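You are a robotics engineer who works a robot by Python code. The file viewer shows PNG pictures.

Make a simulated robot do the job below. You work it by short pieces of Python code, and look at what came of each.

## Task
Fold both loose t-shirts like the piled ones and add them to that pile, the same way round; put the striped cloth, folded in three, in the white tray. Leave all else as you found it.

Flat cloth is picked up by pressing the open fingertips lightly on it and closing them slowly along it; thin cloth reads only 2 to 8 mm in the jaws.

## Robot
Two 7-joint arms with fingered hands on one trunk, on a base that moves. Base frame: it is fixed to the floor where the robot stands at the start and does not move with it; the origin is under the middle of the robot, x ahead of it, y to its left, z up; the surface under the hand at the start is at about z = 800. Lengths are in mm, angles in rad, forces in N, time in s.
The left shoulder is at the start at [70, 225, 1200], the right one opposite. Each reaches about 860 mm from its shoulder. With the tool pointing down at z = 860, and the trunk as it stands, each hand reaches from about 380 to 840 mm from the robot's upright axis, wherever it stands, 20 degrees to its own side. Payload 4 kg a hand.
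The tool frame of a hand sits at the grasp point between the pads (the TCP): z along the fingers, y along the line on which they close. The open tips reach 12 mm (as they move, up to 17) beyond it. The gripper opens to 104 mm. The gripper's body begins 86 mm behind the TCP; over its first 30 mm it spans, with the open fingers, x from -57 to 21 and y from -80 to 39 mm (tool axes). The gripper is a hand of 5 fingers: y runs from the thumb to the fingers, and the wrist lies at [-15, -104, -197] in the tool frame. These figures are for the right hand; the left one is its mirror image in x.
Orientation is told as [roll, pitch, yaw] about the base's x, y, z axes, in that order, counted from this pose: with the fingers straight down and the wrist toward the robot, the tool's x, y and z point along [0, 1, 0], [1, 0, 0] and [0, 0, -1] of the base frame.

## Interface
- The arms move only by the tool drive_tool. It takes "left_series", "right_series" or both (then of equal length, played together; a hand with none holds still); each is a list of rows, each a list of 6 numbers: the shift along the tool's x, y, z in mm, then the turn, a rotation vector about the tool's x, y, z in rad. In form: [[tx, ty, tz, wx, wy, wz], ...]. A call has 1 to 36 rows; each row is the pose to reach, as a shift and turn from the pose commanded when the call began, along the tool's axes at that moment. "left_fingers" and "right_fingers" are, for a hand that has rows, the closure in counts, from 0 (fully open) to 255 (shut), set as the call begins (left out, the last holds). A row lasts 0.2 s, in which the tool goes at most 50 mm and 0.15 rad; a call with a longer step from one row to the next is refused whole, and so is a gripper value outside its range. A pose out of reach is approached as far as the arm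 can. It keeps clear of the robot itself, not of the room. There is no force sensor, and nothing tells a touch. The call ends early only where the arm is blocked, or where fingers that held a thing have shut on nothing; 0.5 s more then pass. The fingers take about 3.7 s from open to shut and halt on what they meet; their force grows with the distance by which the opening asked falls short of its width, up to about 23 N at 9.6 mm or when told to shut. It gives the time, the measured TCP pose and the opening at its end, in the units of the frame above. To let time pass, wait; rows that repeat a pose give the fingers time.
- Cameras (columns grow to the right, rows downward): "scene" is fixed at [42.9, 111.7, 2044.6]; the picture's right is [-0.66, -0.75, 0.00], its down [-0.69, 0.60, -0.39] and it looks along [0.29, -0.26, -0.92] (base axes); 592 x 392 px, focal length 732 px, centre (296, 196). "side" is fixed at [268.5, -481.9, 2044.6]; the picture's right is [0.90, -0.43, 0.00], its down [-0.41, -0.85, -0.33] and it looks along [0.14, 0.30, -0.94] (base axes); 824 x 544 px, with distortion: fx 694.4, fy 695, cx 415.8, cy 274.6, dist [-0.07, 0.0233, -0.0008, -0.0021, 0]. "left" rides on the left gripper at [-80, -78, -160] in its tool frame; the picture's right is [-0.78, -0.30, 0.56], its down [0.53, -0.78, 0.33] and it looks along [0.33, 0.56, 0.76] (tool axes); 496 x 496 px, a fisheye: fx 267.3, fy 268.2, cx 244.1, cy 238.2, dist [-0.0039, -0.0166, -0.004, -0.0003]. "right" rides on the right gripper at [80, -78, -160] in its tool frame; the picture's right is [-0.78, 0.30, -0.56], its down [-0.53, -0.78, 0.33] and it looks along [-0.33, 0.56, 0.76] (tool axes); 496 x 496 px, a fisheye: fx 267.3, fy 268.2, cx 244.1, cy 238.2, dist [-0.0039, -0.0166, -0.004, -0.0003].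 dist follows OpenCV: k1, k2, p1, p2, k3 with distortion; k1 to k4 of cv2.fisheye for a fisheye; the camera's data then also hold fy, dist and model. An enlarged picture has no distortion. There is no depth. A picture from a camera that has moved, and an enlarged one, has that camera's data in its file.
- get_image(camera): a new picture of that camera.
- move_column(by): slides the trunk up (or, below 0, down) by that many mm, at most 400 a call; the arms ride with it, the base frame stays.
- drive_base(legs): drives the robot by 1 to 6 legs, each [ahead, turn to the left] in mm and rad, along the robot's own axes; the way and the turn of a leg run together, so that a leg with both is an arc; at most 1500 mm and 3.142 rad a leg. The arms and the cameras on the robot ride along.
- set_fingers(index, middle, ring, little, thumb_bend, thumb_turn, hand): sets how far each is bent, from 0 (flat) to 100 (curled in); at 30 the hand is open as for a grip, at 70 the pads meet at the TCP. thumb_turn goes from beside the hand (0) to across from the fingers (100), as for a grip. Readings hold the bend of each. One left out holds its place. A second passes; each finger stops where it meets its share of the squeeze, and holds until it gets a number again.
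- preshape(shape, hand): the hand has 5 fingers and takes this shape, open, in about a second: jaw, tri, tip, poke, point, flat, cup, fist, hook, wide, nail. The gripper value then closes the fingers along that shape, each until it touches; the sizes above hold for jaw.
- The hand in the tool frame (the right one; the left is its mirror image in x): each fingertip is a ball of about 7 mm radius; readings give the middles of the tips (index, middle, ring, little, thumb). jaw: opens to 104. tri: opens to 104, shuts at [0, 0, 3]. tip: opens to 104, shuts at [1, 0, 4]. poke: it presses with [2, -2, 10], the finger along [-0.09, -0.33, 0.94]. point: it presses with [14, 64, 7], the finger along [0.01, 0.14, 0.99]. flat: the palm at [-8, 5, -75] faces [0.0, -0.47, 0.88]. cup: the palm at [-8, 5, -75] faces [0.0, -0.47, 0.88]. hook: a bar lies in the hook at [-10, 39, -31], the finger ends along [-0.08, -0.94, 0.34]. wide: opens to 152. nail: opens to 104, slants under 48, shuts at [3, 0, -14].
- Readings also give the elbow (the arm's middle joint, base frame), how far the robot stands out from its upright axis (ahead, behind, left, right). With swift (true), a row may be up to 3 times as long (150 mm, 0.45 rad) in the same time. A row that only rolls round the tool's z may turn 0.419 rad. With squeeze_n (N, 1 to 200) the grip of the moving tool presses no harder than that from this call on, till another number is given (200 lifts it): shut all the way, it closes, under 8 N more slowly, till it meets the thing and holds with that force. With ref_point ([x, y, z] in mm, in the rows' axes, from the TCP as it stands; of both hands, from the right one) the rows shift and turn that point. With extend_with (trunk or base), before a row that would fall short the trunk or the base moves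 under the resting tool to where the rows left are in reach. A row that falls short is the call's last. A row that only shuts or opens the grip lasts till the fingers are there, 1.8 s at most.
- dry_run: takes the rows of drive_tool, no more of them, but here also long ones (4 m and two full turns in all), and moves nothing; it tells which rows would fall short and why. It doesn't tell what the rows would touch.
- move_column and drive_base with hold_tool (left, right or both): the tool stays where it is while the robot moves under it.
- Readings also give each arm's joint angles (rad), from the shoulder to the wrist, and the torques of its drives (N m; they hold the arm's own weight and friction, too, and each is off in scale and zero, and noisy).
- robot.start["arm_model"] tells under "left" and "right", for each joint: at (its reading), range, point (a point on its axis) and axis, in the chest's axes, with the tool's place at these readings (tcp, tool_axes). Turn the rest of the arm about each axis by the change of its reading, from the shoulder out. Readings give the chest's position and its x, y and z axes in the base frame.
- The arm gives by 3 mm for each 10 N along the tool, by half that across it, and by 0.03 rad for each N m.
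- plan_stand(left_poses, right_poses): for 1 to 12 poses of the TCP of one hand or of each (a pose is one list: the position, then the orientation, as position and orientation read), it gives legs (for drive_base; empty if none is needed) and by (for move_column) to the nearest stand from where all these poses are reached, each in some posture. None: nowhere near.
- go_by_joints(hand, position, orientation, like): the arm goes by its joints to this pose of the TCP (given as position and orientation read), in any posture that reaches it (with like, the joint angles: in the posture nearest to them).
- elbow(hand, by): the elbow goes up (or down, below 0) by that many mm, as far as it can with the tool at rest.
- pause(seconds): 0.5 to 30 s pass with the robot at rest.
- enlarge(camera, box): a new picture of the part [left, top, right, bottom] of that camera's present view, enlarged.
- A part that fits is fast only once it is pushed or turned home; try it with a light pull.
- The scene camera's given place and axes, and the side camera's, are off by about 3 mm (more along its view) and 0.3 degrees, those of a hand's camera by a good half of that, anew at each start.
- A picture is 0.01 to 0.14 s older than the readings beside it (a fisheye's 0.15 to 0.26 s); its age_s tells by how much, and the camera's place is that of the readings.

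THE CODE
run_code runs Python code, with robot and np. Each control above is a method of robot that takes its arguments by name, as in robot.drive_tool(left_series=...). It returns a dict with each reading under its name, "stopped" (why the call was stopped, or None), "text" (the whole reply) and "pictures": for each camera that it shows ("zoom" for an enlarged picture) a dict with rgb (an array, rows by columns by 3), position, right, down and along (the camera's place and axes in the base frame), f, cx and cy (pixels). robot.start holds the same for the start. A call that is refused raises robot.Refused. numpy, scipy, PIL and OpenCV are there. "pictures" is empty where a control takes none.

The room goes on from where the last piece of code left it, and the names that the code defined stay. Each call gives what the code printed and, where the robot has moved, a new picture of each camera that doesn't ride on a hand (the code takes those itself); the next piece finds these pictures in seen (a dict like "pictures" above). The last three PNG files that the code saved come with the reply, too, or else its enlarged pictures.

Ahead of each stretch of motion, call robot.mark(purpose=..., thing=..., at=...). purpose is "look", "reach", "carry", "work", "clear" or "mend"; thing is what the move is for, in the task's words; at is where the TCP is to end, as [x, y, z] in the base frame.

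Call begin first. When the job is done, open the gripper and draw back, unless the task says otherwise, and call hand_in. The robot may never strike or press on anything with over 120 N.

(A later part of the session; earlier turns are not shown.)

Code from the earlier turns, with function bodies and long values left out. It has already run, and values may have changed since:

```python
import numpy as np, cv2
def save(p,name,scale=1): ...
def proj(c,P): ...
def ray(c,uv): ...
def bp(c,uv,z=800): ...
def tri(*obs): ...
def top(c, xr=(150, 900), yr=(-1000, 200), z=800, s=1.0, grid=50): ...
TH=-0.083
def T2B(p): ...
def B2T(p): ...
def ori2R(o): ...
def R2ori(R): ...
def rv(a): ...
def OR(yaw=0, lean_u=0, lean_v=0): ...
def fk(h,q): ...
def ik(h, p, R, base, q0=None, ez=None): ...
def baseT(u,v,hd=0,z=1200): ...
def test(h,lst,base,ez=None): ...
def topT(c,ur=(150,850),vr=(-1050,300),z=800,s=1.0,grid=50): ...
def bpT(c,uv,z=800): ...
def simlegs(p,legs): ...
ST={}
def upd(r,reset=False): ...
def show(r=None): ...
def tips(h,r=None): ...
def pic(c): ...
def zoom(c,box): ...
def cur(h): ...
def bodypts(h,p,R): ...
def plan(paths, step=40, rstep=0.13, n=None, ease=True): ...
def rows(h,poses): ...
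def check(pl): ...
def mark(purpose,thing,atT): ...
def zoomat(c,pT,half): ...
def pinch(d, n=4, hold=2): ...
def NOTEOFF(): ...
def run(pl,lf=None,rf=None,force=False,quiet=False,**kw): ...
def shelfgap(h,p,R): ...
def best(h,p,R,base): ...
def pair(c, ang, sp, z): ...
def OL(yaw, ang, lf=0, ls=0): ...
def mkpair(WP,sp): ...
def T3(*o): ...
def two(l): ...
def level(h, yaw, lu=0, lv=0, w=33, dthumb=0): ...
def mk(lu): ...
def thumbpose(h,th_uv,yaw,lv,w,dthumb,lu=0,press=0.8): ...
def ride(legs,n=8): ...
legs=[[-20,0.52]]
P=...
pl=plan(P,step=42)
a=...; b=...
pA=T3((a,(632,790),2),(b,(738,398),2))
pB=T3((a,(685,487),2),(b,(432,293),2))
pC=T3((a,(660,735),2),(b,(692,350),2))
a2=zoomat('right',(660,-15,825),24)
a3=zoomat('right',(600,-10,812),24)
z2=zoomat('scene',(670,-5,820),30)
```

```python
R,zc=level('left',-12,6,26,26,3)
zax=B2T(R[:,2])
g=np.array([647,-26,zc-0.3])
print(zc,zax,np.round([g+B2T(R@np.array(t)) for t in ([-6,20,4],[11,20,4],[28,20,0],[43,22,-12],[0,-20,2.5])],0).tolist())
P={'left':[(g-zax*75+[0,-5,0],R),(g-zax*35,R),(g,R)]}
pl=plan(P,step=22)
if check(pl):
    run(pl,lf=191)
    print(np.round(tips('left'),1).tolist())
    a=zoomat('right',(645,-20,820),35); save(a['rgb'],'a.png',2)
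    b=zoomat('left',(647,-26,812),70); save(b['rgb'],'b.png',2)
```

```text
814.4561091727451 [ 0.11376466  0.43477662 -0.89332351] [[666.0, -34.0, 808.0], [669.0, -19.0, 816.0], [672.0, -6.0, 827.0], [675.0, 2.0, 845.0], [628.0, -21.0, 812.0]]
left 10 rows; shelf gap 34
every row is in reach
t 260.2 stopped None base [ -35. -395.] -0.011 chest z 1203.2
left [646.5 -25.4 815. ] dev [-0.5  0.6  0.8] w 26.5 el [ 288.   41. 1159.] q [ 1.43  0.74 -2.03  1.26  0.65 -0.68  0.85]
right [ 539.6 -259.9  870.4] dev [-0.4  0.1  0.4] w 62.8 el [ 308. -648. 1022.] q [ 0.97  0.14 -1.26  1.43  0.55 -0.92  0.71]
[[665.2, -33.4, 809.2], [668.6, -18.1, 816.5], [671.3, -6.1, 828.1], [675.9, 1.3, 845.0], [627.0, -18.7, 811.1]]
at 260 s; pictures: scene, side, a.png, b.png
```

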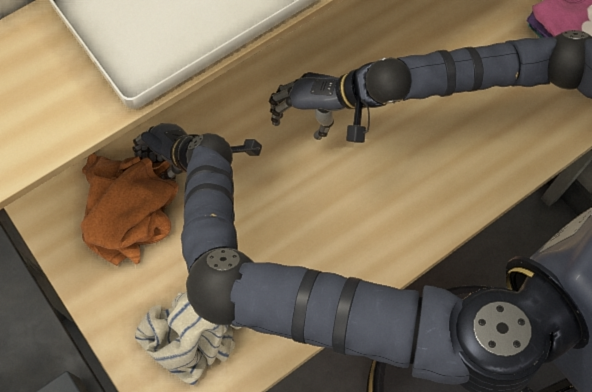

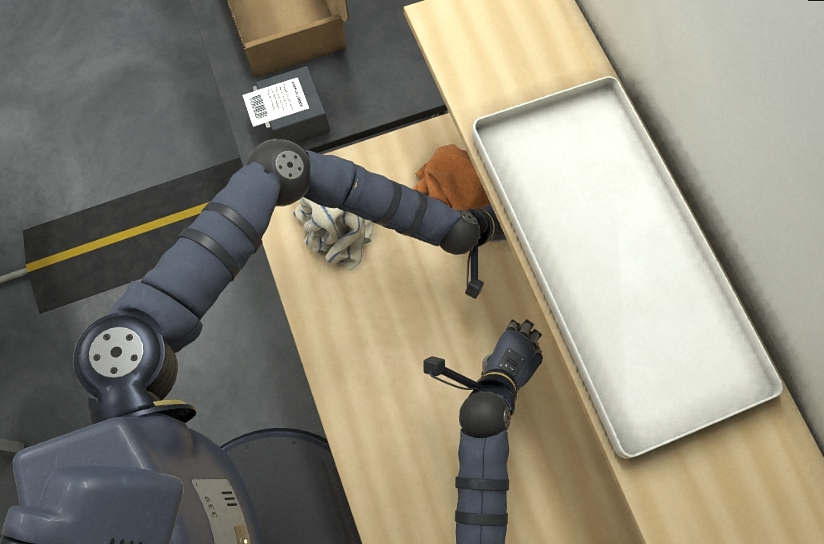

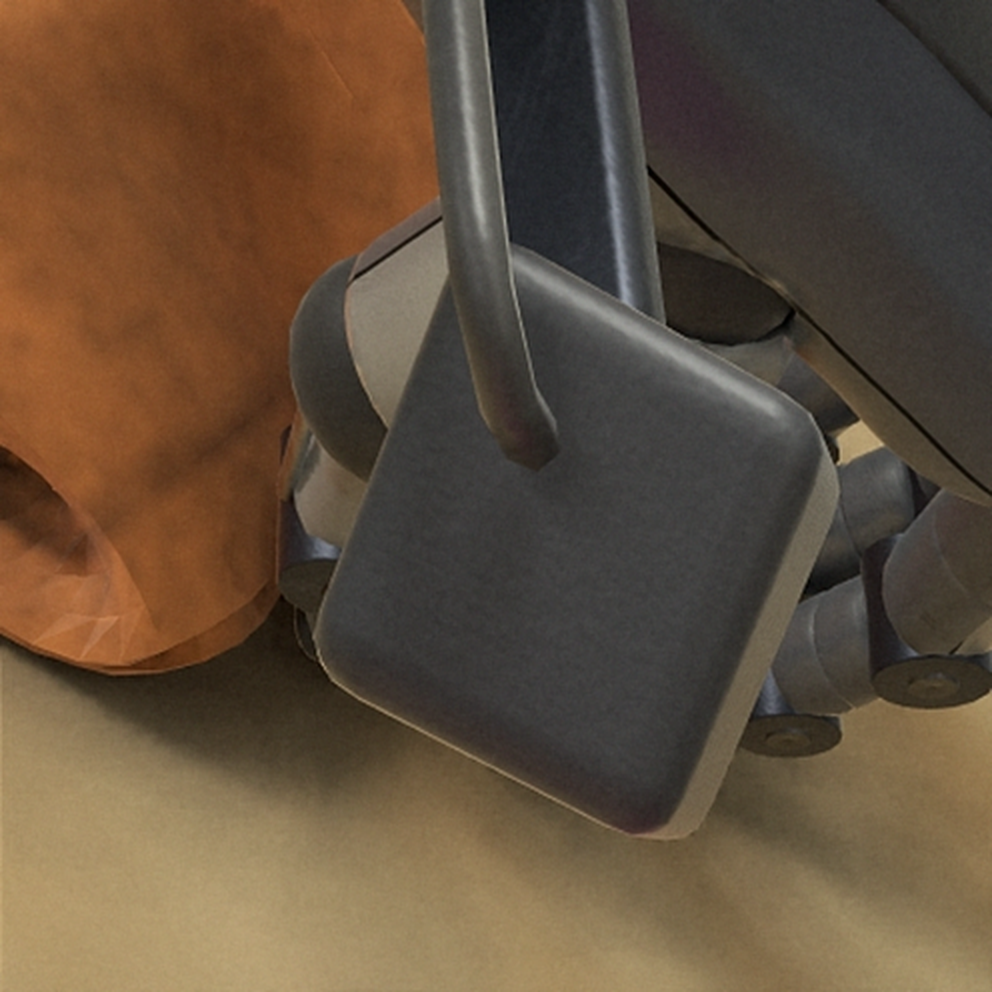

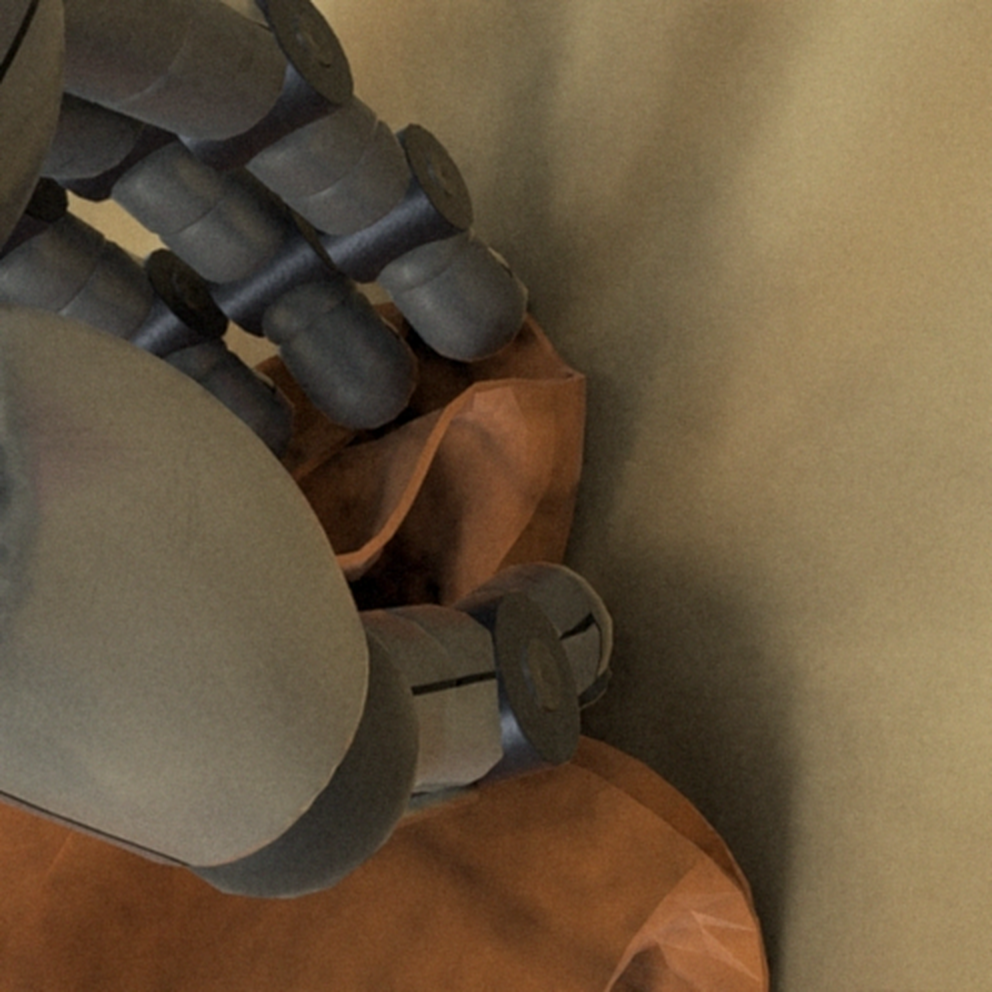

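```python
pinch({'left':(1,0,0)},n=3,hold=2)
P={'left':[((625,-70,845),OR(-14,8,20)),((540,-190,920),OR(-25,10,5)),((450,-260,1040),OR(-35,15,-8)),((420,-280,1130),OR(-40,20,-15))],
   'right':[((535,-330,875),OR(35,5,12)),((505,-450,890),OR(38,5,14)),((460,-540,900),OR(40,5,16)),((440,-560,900),OR(42,5,18))]}
pl=plan(P,step=38)
if check(pl):
    mark('work','orange t-shirt: spread it out',(420,-280,1130))
    run(pl)
    l=pic('left'); r=pic('right'); save(np.hstack([l['rgb'],r['rgb']]),'hands.png',1.5)
    s=zoomat('scene',(470,-200,900),130); save(s['rgb'],'a.png',1.6)
    s2=zoomat('side',(470,-200,900),130); save(s2['rgb'],'b.png',1.2)
```

```text
t 263.0 stopped None base [ -35. -395.] -0.011 chest z 1203.2
left [647.  -24.8 815.5] dev [-1.   1.2  1.3] w 0.0 el [ 288.   40. 1160.] q [ 1.43  0.74 -2.03  1.26  0.65 -0.68  0.85]
right [ 539.5 -259.8  870.5] dev [-0.5  0.2  0.5] w 62.8 el [ 308. -648. 1022.] q [ 0.97  0.14 -1.26  1.43  0.55 -0.92  0.71]
left 15 rows; shelf gap 57
right 15 rows; shelf gap 99
hand gap 80
every row is in reach
t 266.7 stopped None base [ -35. -395.] -0.011 chest z 1200.8
left [ 419.5 -279.  1130.1] dev [-0.5  1.   0.1] w 0.0 el [ 169.  130. 1248.] q [ 1.93  1.19 -1.7   2.42  1.07 -0.74  0.85]
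right [ 439.2 -559.7  900.6] dev [-0.8  0.3  0.6] w 62.8 el [ 142. -916. 1109.] q [ 0.83  1.18 -1.19  2.06  1.23 -0.49  0.16]
at 268 s; pictures: scene, side, hands.png, a.png, b.png
```

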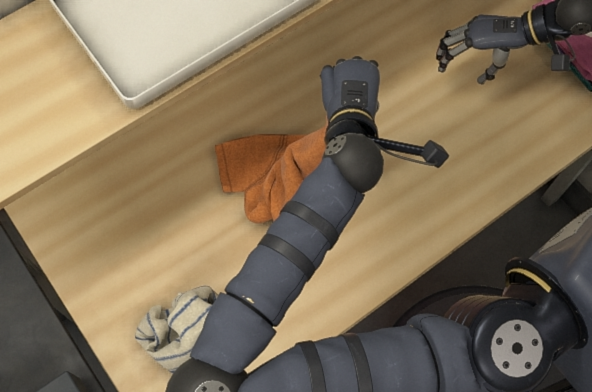

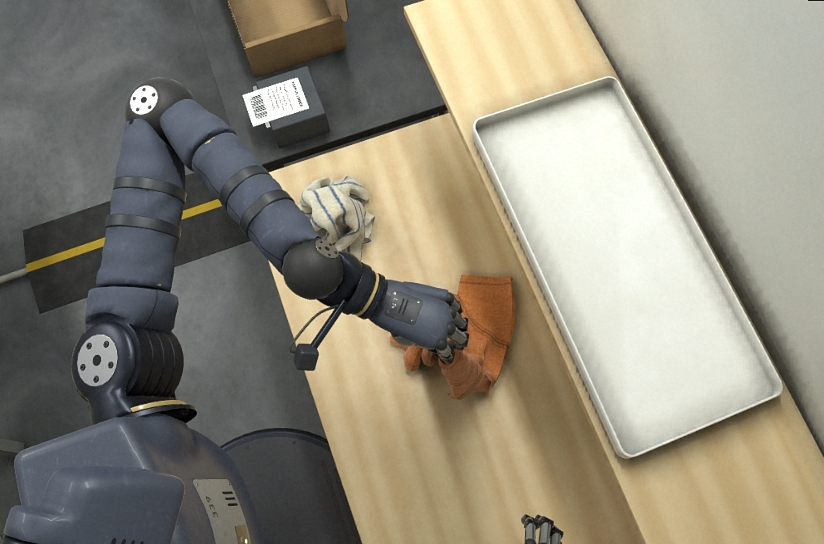

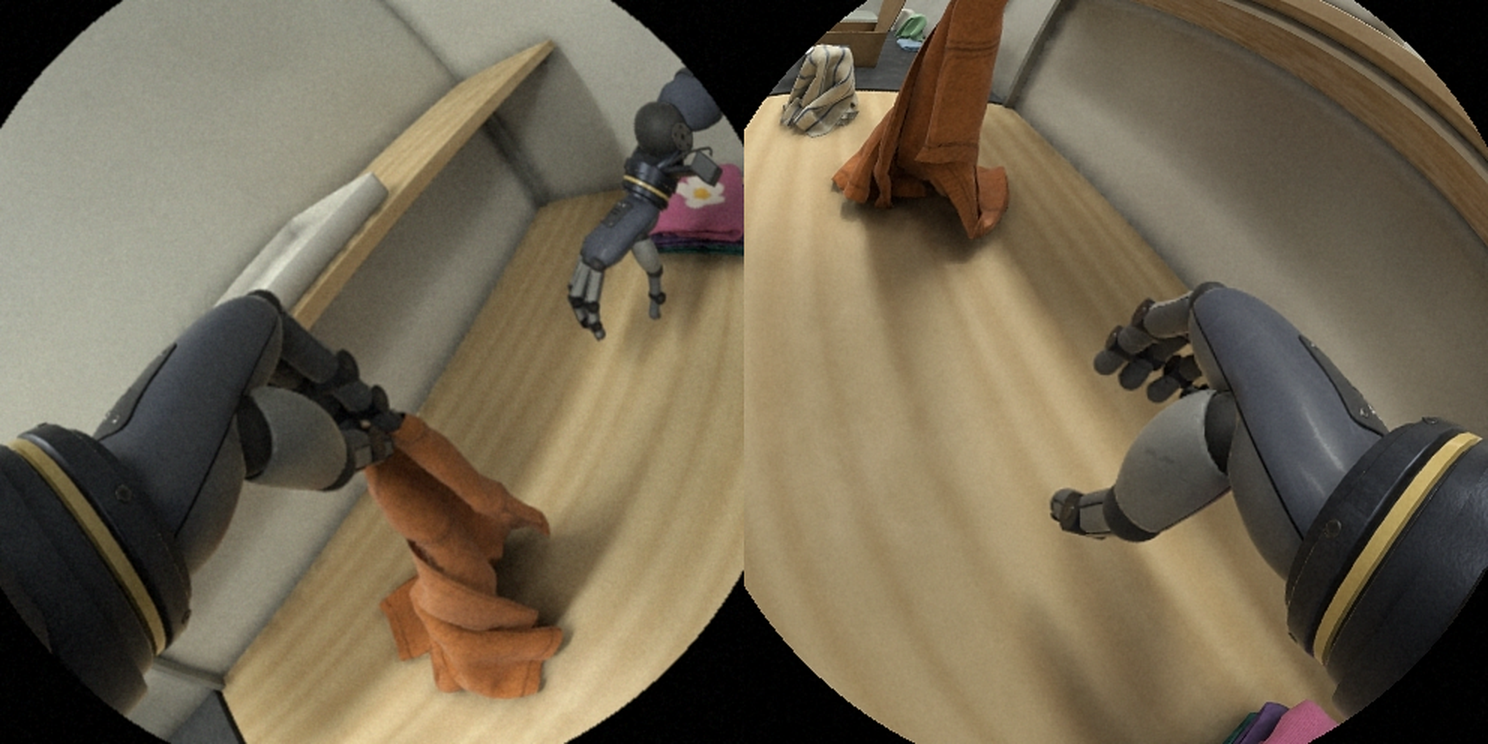

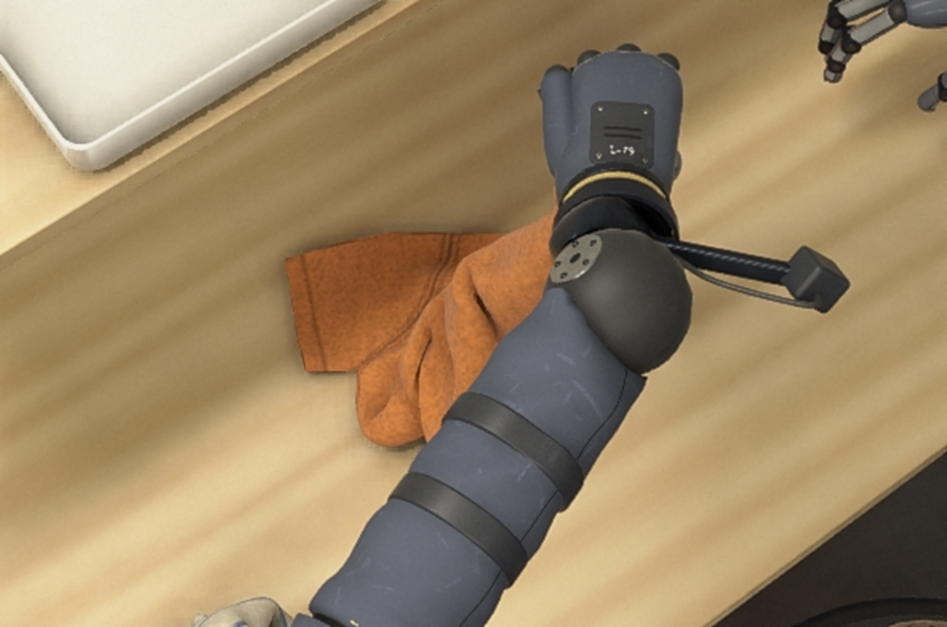

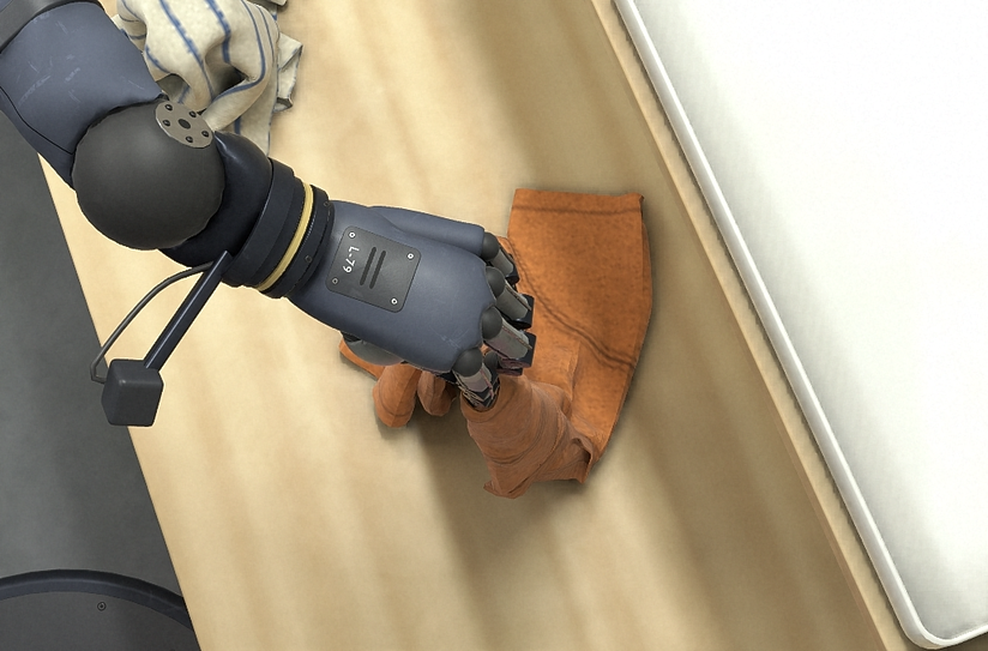

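```python
a=zoom('right',[40,0,200,170]); save(a['rgb'],'a.png',2)
b=zoom('left',[220,280,400,480]); save(b['rgb'],'b.png',2)
```

```text
at 268 s; pictures: a.png, b.png
```

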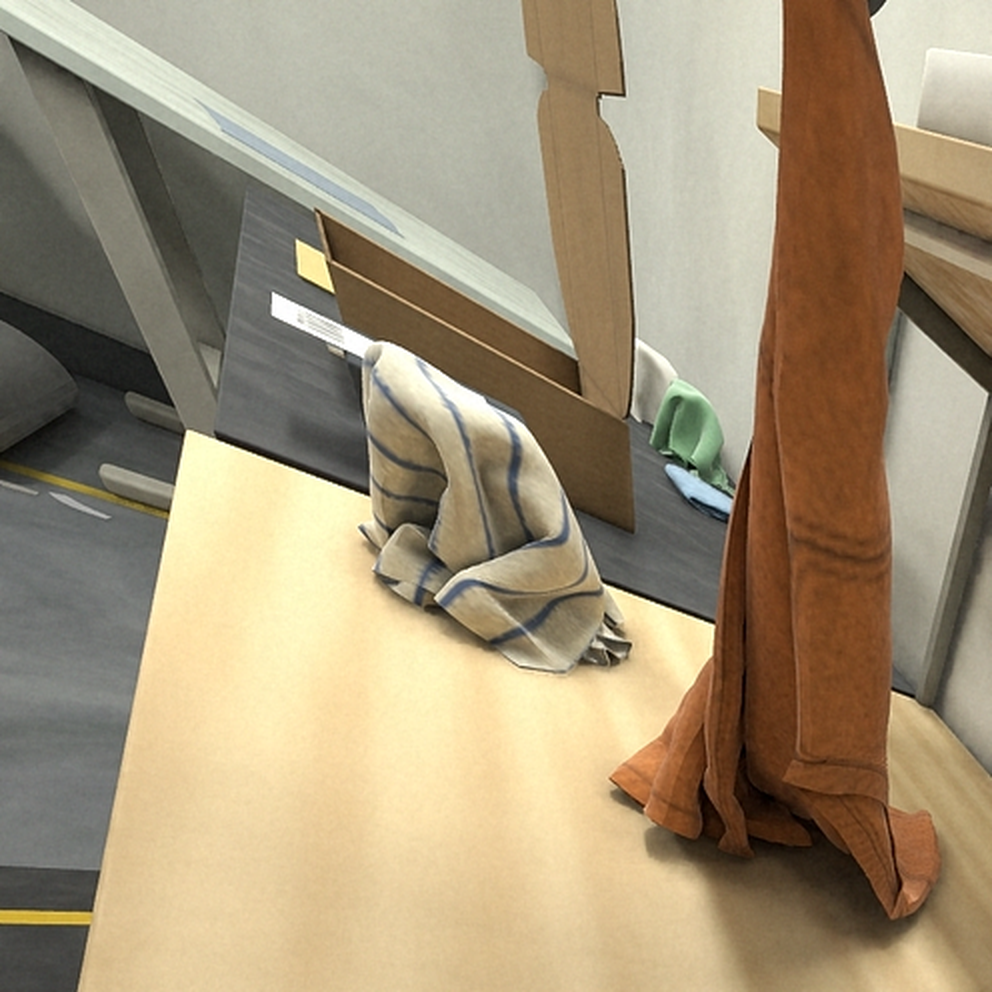

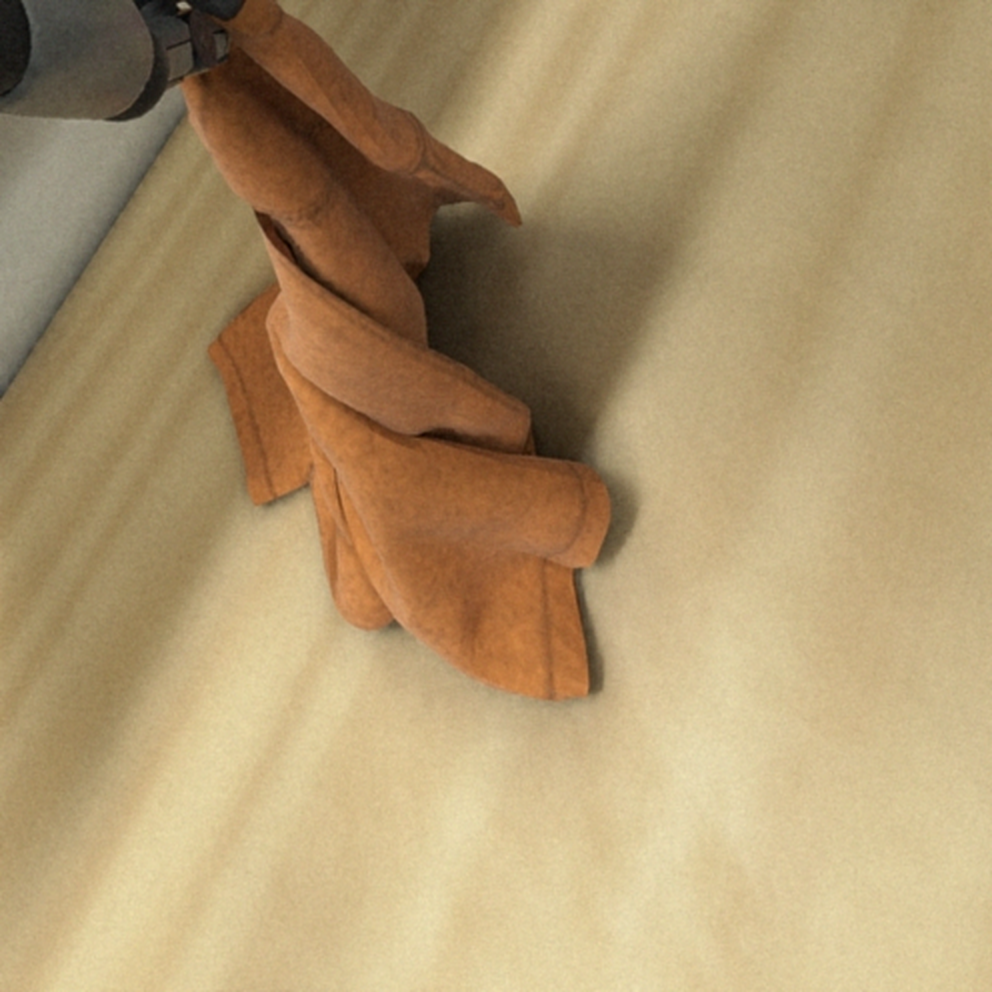

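```python
print('corner',T3((a,(611,777),2),(b,(588,694),2)))
print('fold1',T3((a,(695,838),2),(b,(608,510),2)))
print('fold2',T3((a,(750,853),2),(b,(528,420),2)))
print(bpT(b,np.array((588,694))/2,803),bpT(b,np.array((470,680))/2,803),bpT(b,np.array((575,575))/2,803))
a2=zoomat('right',(400,-200,820),35); save(a2['rgb'],'a.png',2)
save(topT(b,(330,620),(-380,-60),803,3,20),'b.png',1)
```

```text
corner (array([ 370.1, -161.7,  810.8]), [2.2, 2.2])
fold1 (array([ 393.6, -222.9,  809.6]), [6.4, 6.4])
fold2 (array([ 428.9, -231.8,  810.2]), [0.6, 0.6])
[ 374.40906482 -159.89096265  803.        ] [ 412.96511031 -125.832184    803.        ] [ 391.65994993 -191.04255284  803.        ]
at 268 s; pictures: a.png, b.png
```

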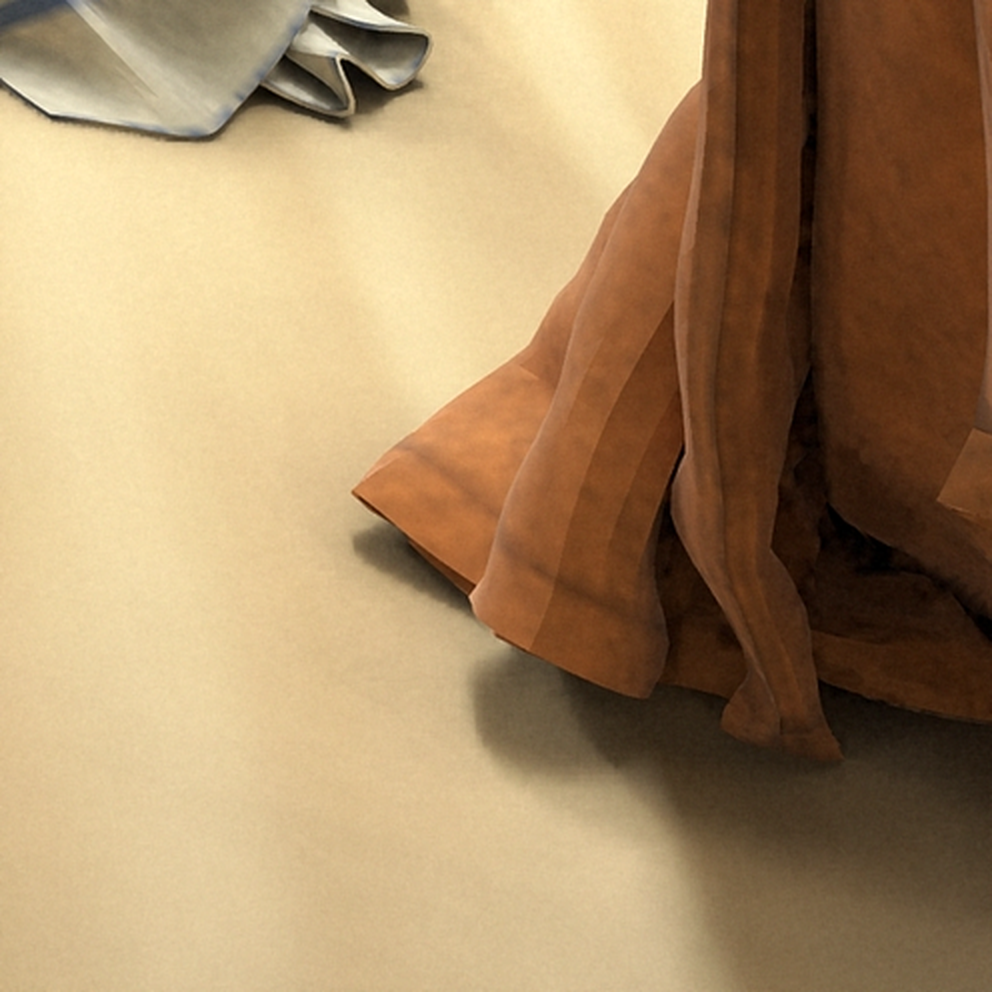

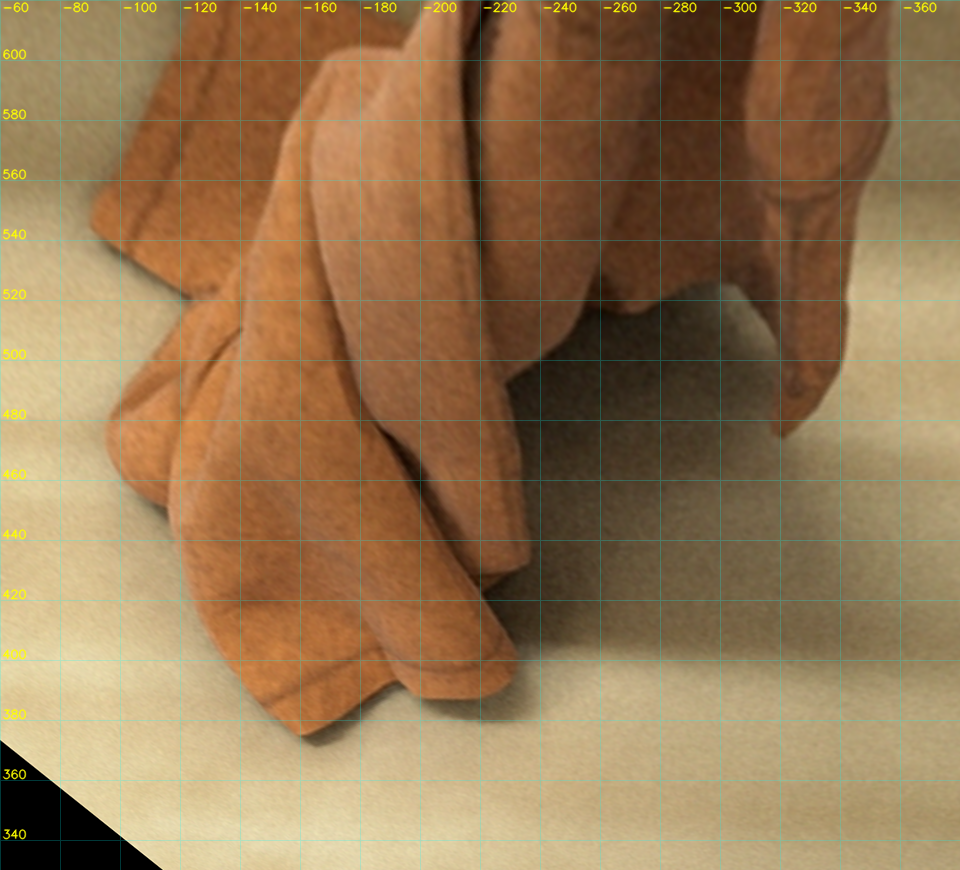

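```python
a3=zoomat('right',(490,-300,850),40); save(a3['rgb'],'a.png',2)
s2=zoomat('side',(500,-260,850),60); save(s2['rgb'],'b.png',1.4)
s=zoomat('scene',(520,-200,880),65); save(s['rgb'],'c.png',1.8)
```

```text
at 268 s; pictures: a.png, b.png, c.png
```

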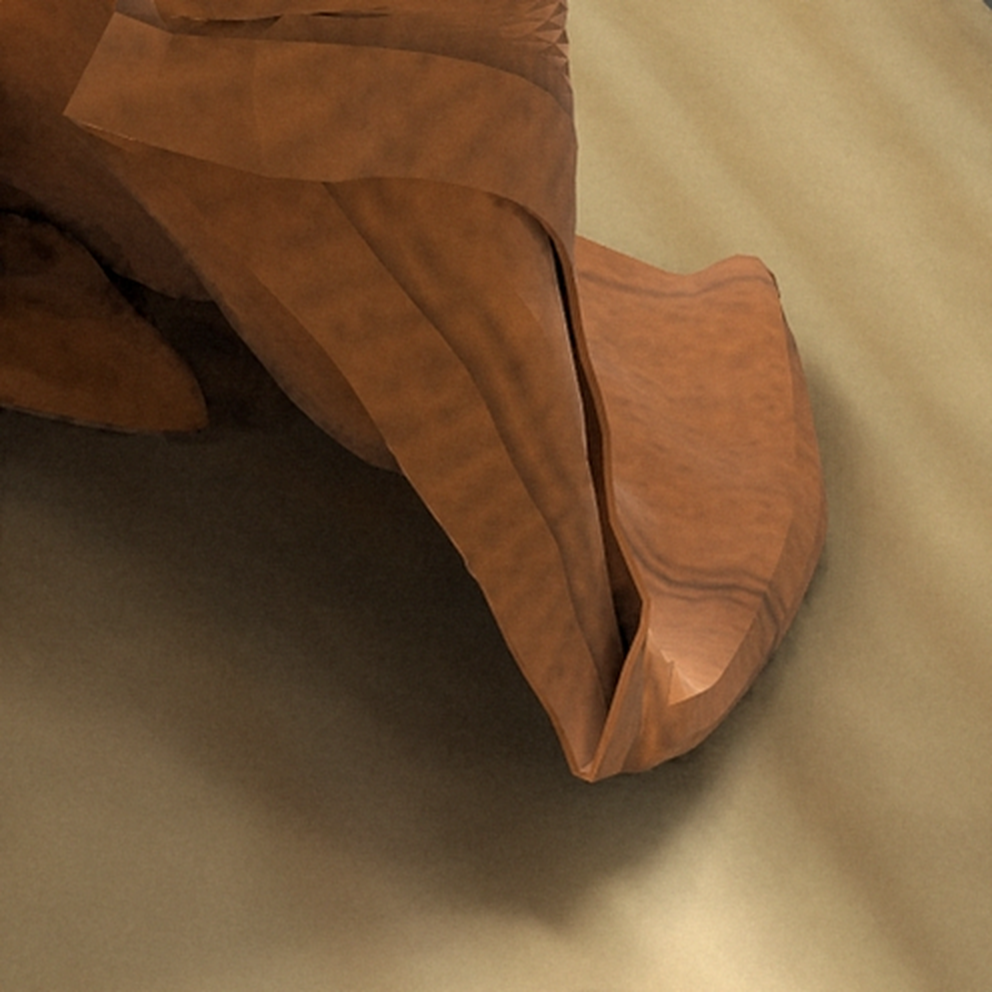

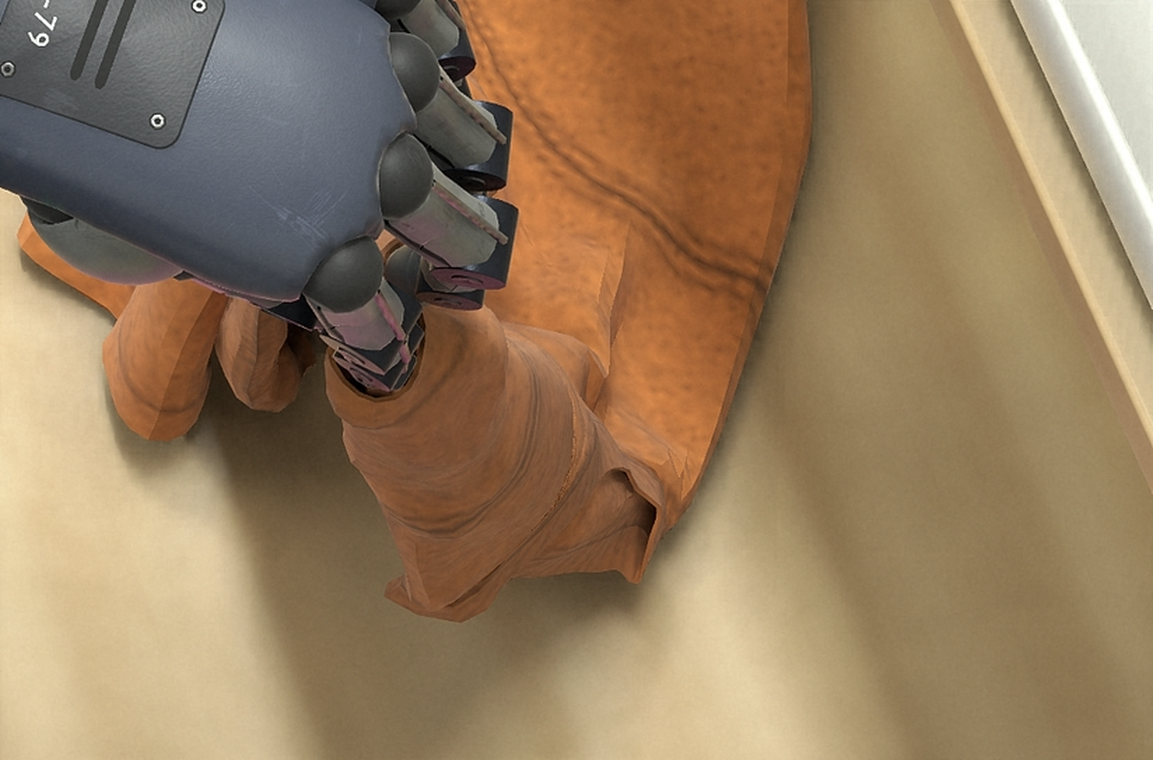

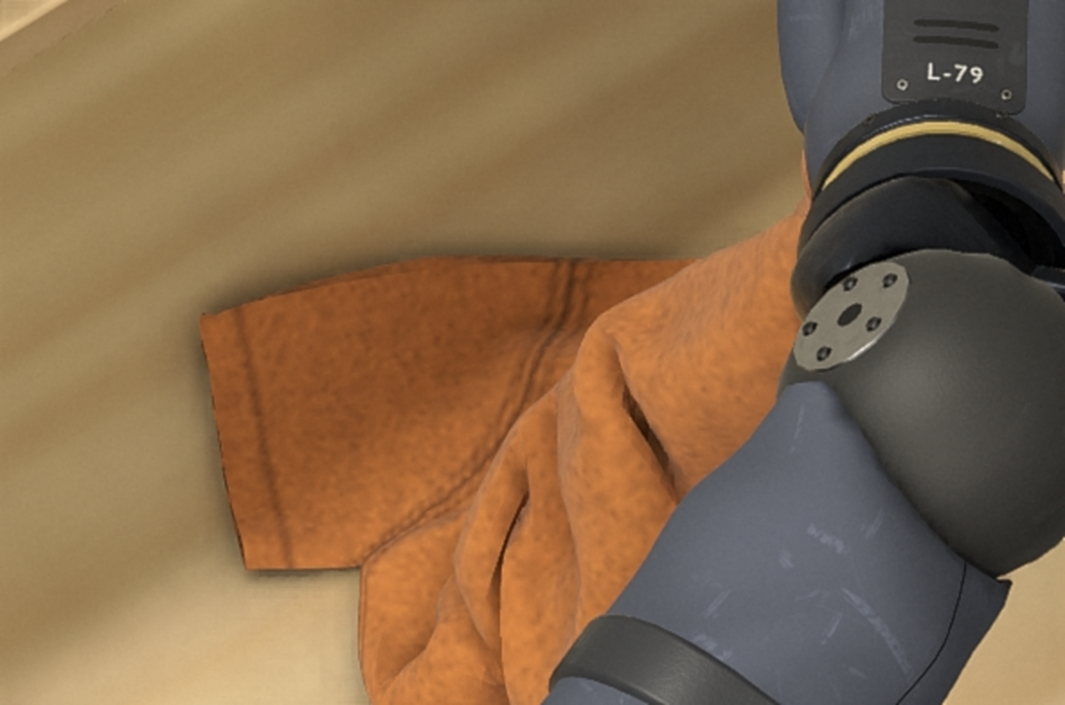

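```python
print('tip1',T3((a3,(66,115),2),(s2,(385,596),1.4)),'tip2',T3((a3,(590,778),2),(s2,(638,582),1.4)))
a4=zoomat('right',(425,-230,835),18); save(a4['rgb'],'a.png',2)
b4=zoomat('left',(425,-225,820),25); save(b4['rgb'],'b.png',2)
s4=zoomat('side',(425,-225,820),22); save(s4['rgb'],'c.png',1.2)
```

```text
tip1 (array([ 421.6, -302.6,  899.9]), [1.6, 1.6]) tip2 (array([ 497.4, -313.4,  822.2]), [1.5, 1.5])
at 268 s; pictures: a.png, b.png, c.png
```

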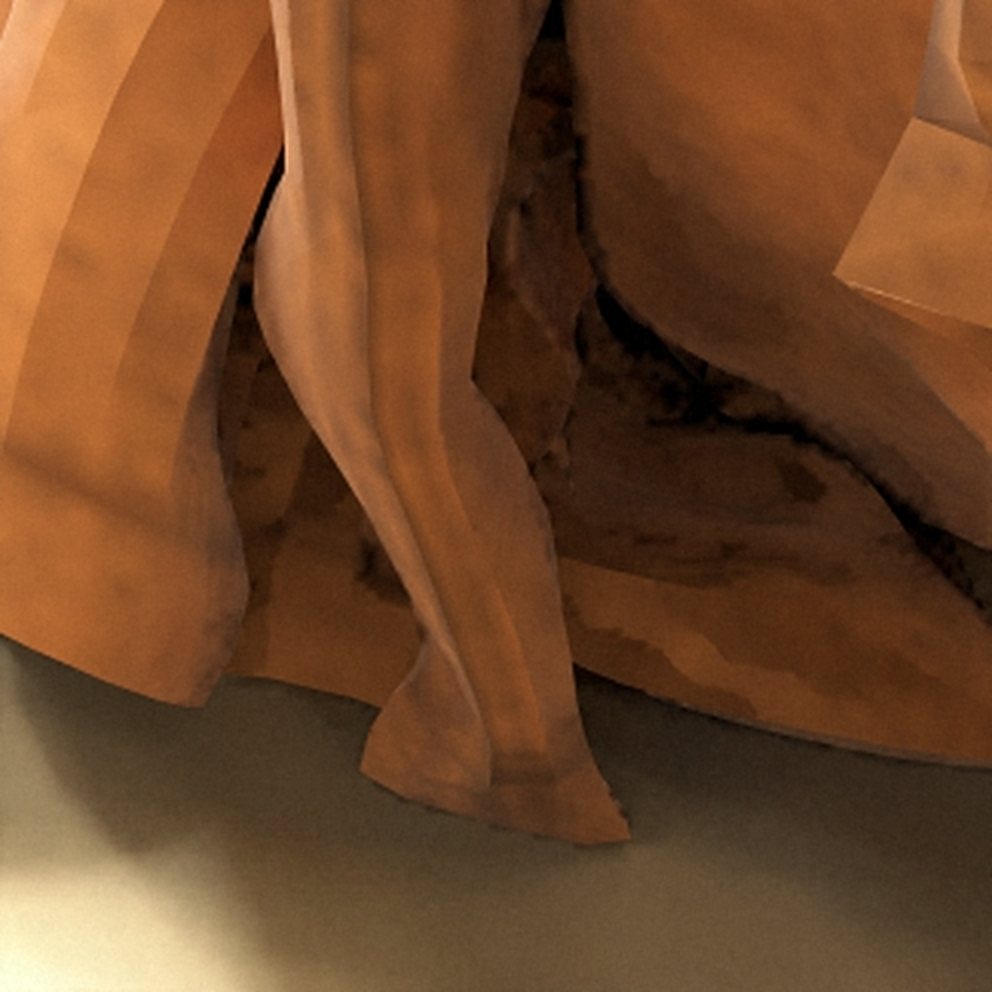

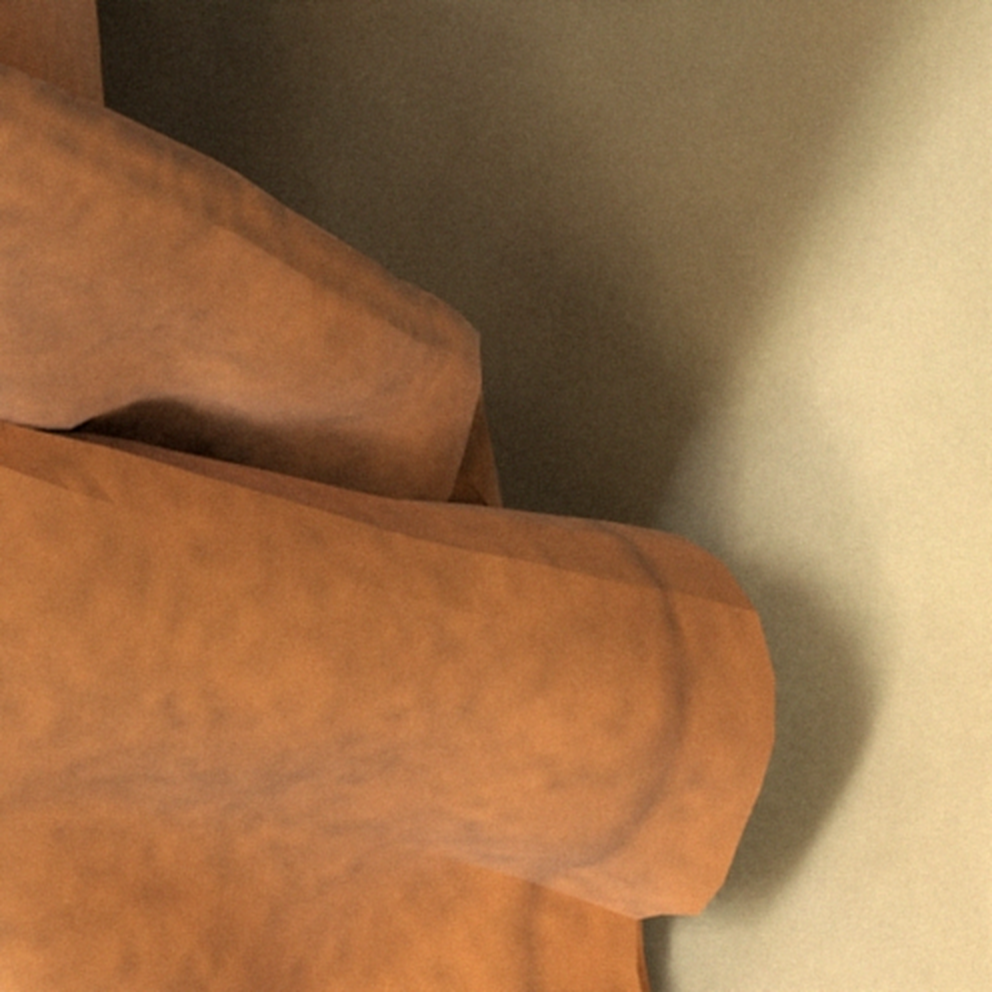

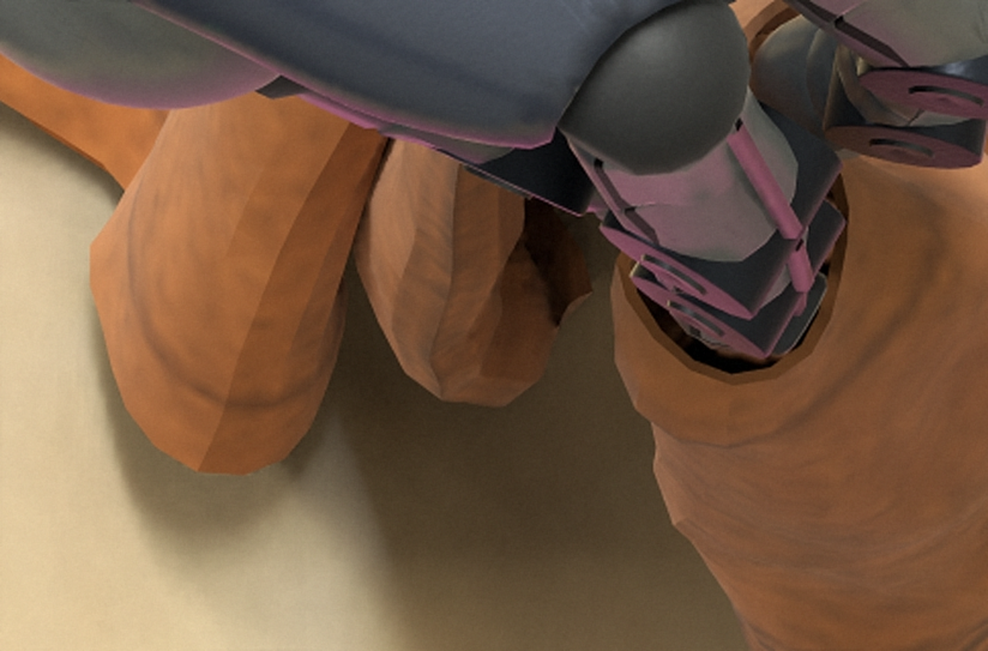

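```python
P={'left':[((425,-315,1205),OR(-42,24,-18))],'right':[((385,-590,895),OR(45,5,18))]}
pl=plan(P,step=30)
if check(pl):
    run(pl)
    a=zoomat('right',(430,-260,870),75); save(a['rgb'],'a.png',2)
    b=zoomat('left',(440,-240,850),80); save(b['rgb'],'b.png',2)
```

```text
left 5 rows; shelf gap 94
right 5 rows; shelf gap 155
hand gap 316
every row is in reach
t 269.0 stopped None base [ -35. -395.] -0.011 chest z 1199.8
left [ 424.2 -314.  1205.1] dev [-0.8  1.   0.1] w 0.0 el [ 192.  110. 1284.] q [ 2.07  1.07 -1.62  2.35  1.18 -0.78  0.89]
right [ 384.5 -589.3  895.7] dev [-0.5  0.7  0.7] w 62.8 el [  94. -938. 1143.] q [ 0.76  1.37 -1.22  2.19  1.35 -0.36 -0.02]
at 270 s; pictures: scene, side, a.png, b.png
```

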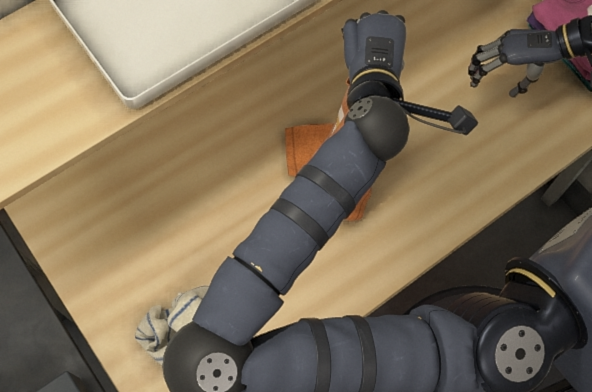

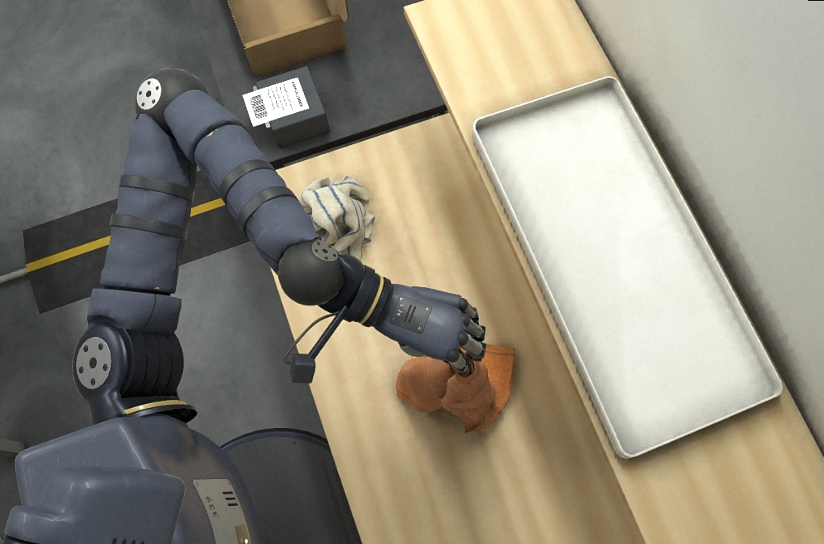

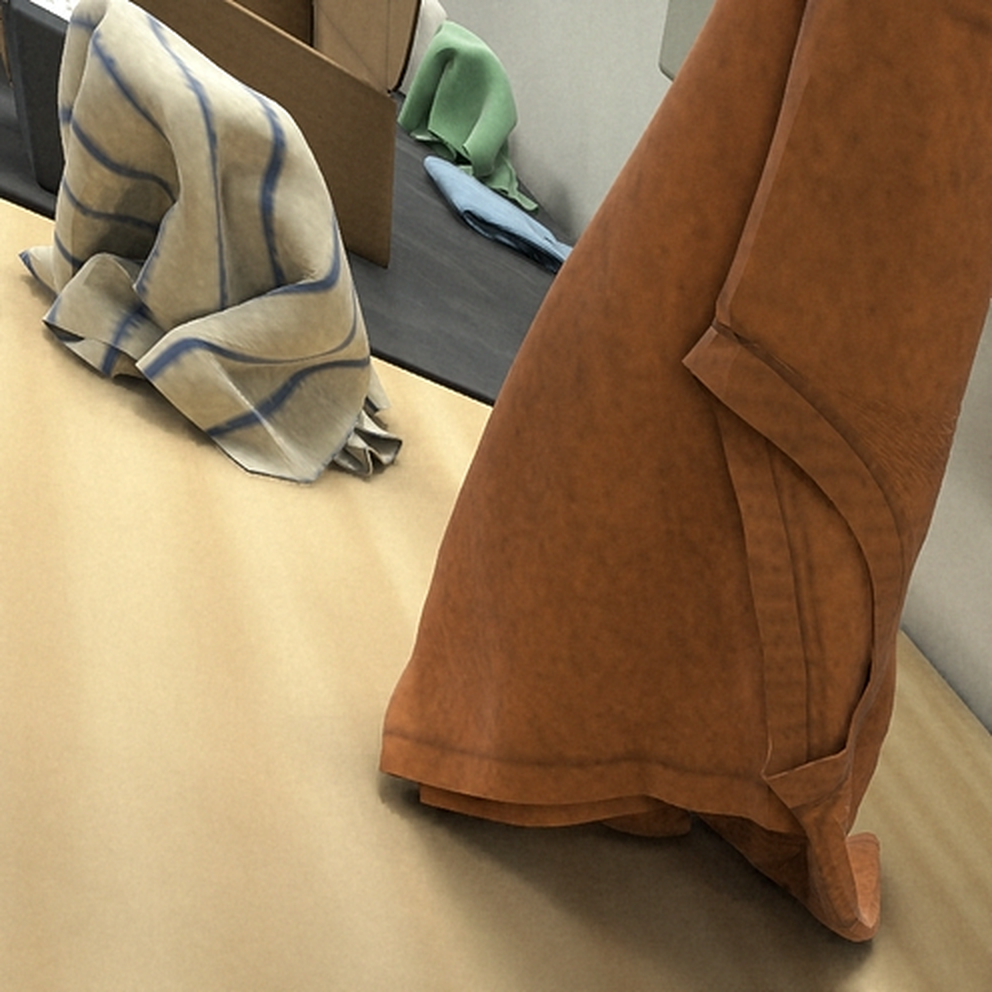

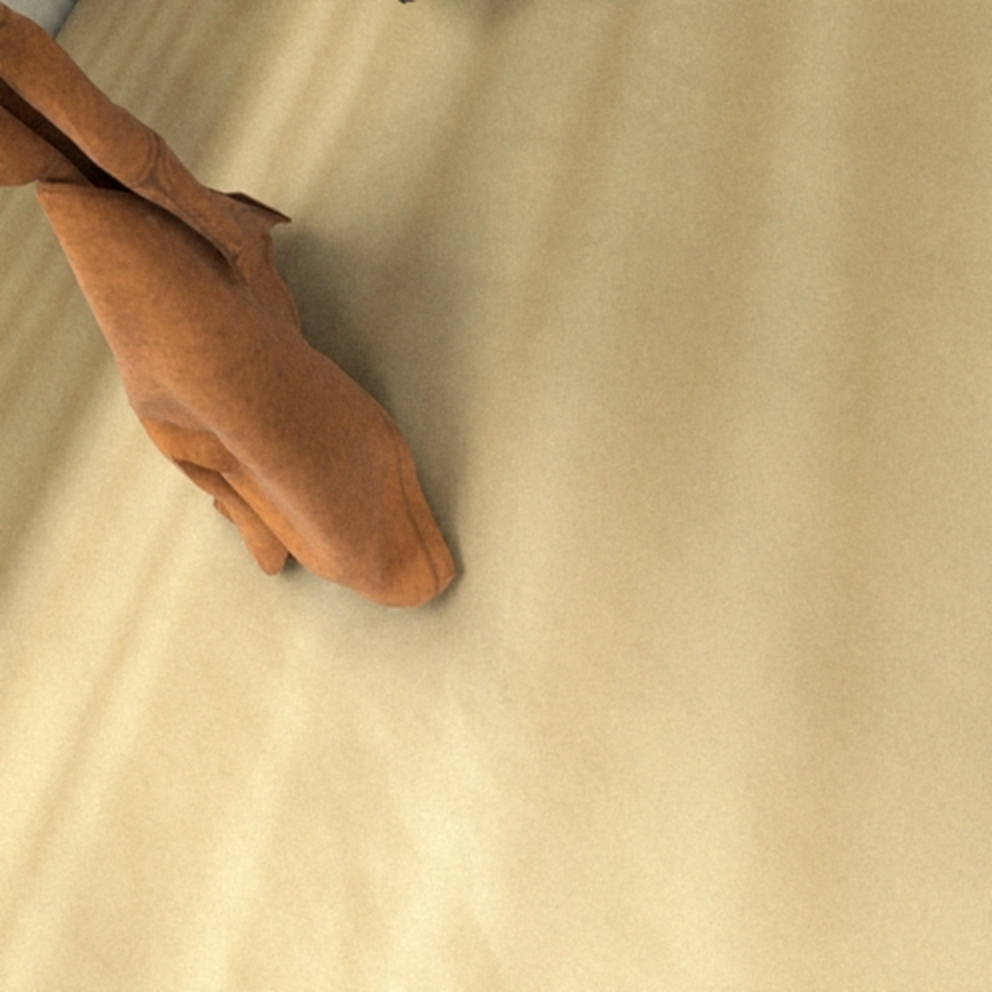

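```python
s2=zoomat('side',(440,-290,900),60); save(s2['rgb'],'a.png',1.4)
s=zoomat('scene',(440,-280,900),65); save(s['rgb'],'b.png',1.6)
a5=zoomat('right',(470,-310,840),32); save(a5['rgb'],'c.png',2)
print('fold',T3((a,(381,770),2),(b,(440,592),2)))
print('tip1',T3((a,(683,362),2),(b,(233,260),2)),'tip2',T3((a,(765,777),2),(b,(290,220),2)))
print(bpT(b,np.array((275,573))/2,803))
```

```text
fold (array([ 350.6, -250.4,  802.7]), [4.7, 4.7])
tip1 (array([ 401.8, -318.1,  983.5]), [8.6, 8.6]) tip2 (array([ 427.2, -371.3,  897.4]), [3.4, 3.4])
[ 416.95352992 -198.13758363  803.        ]
at 271 s; pictures: a.png, b.png, c.png
```

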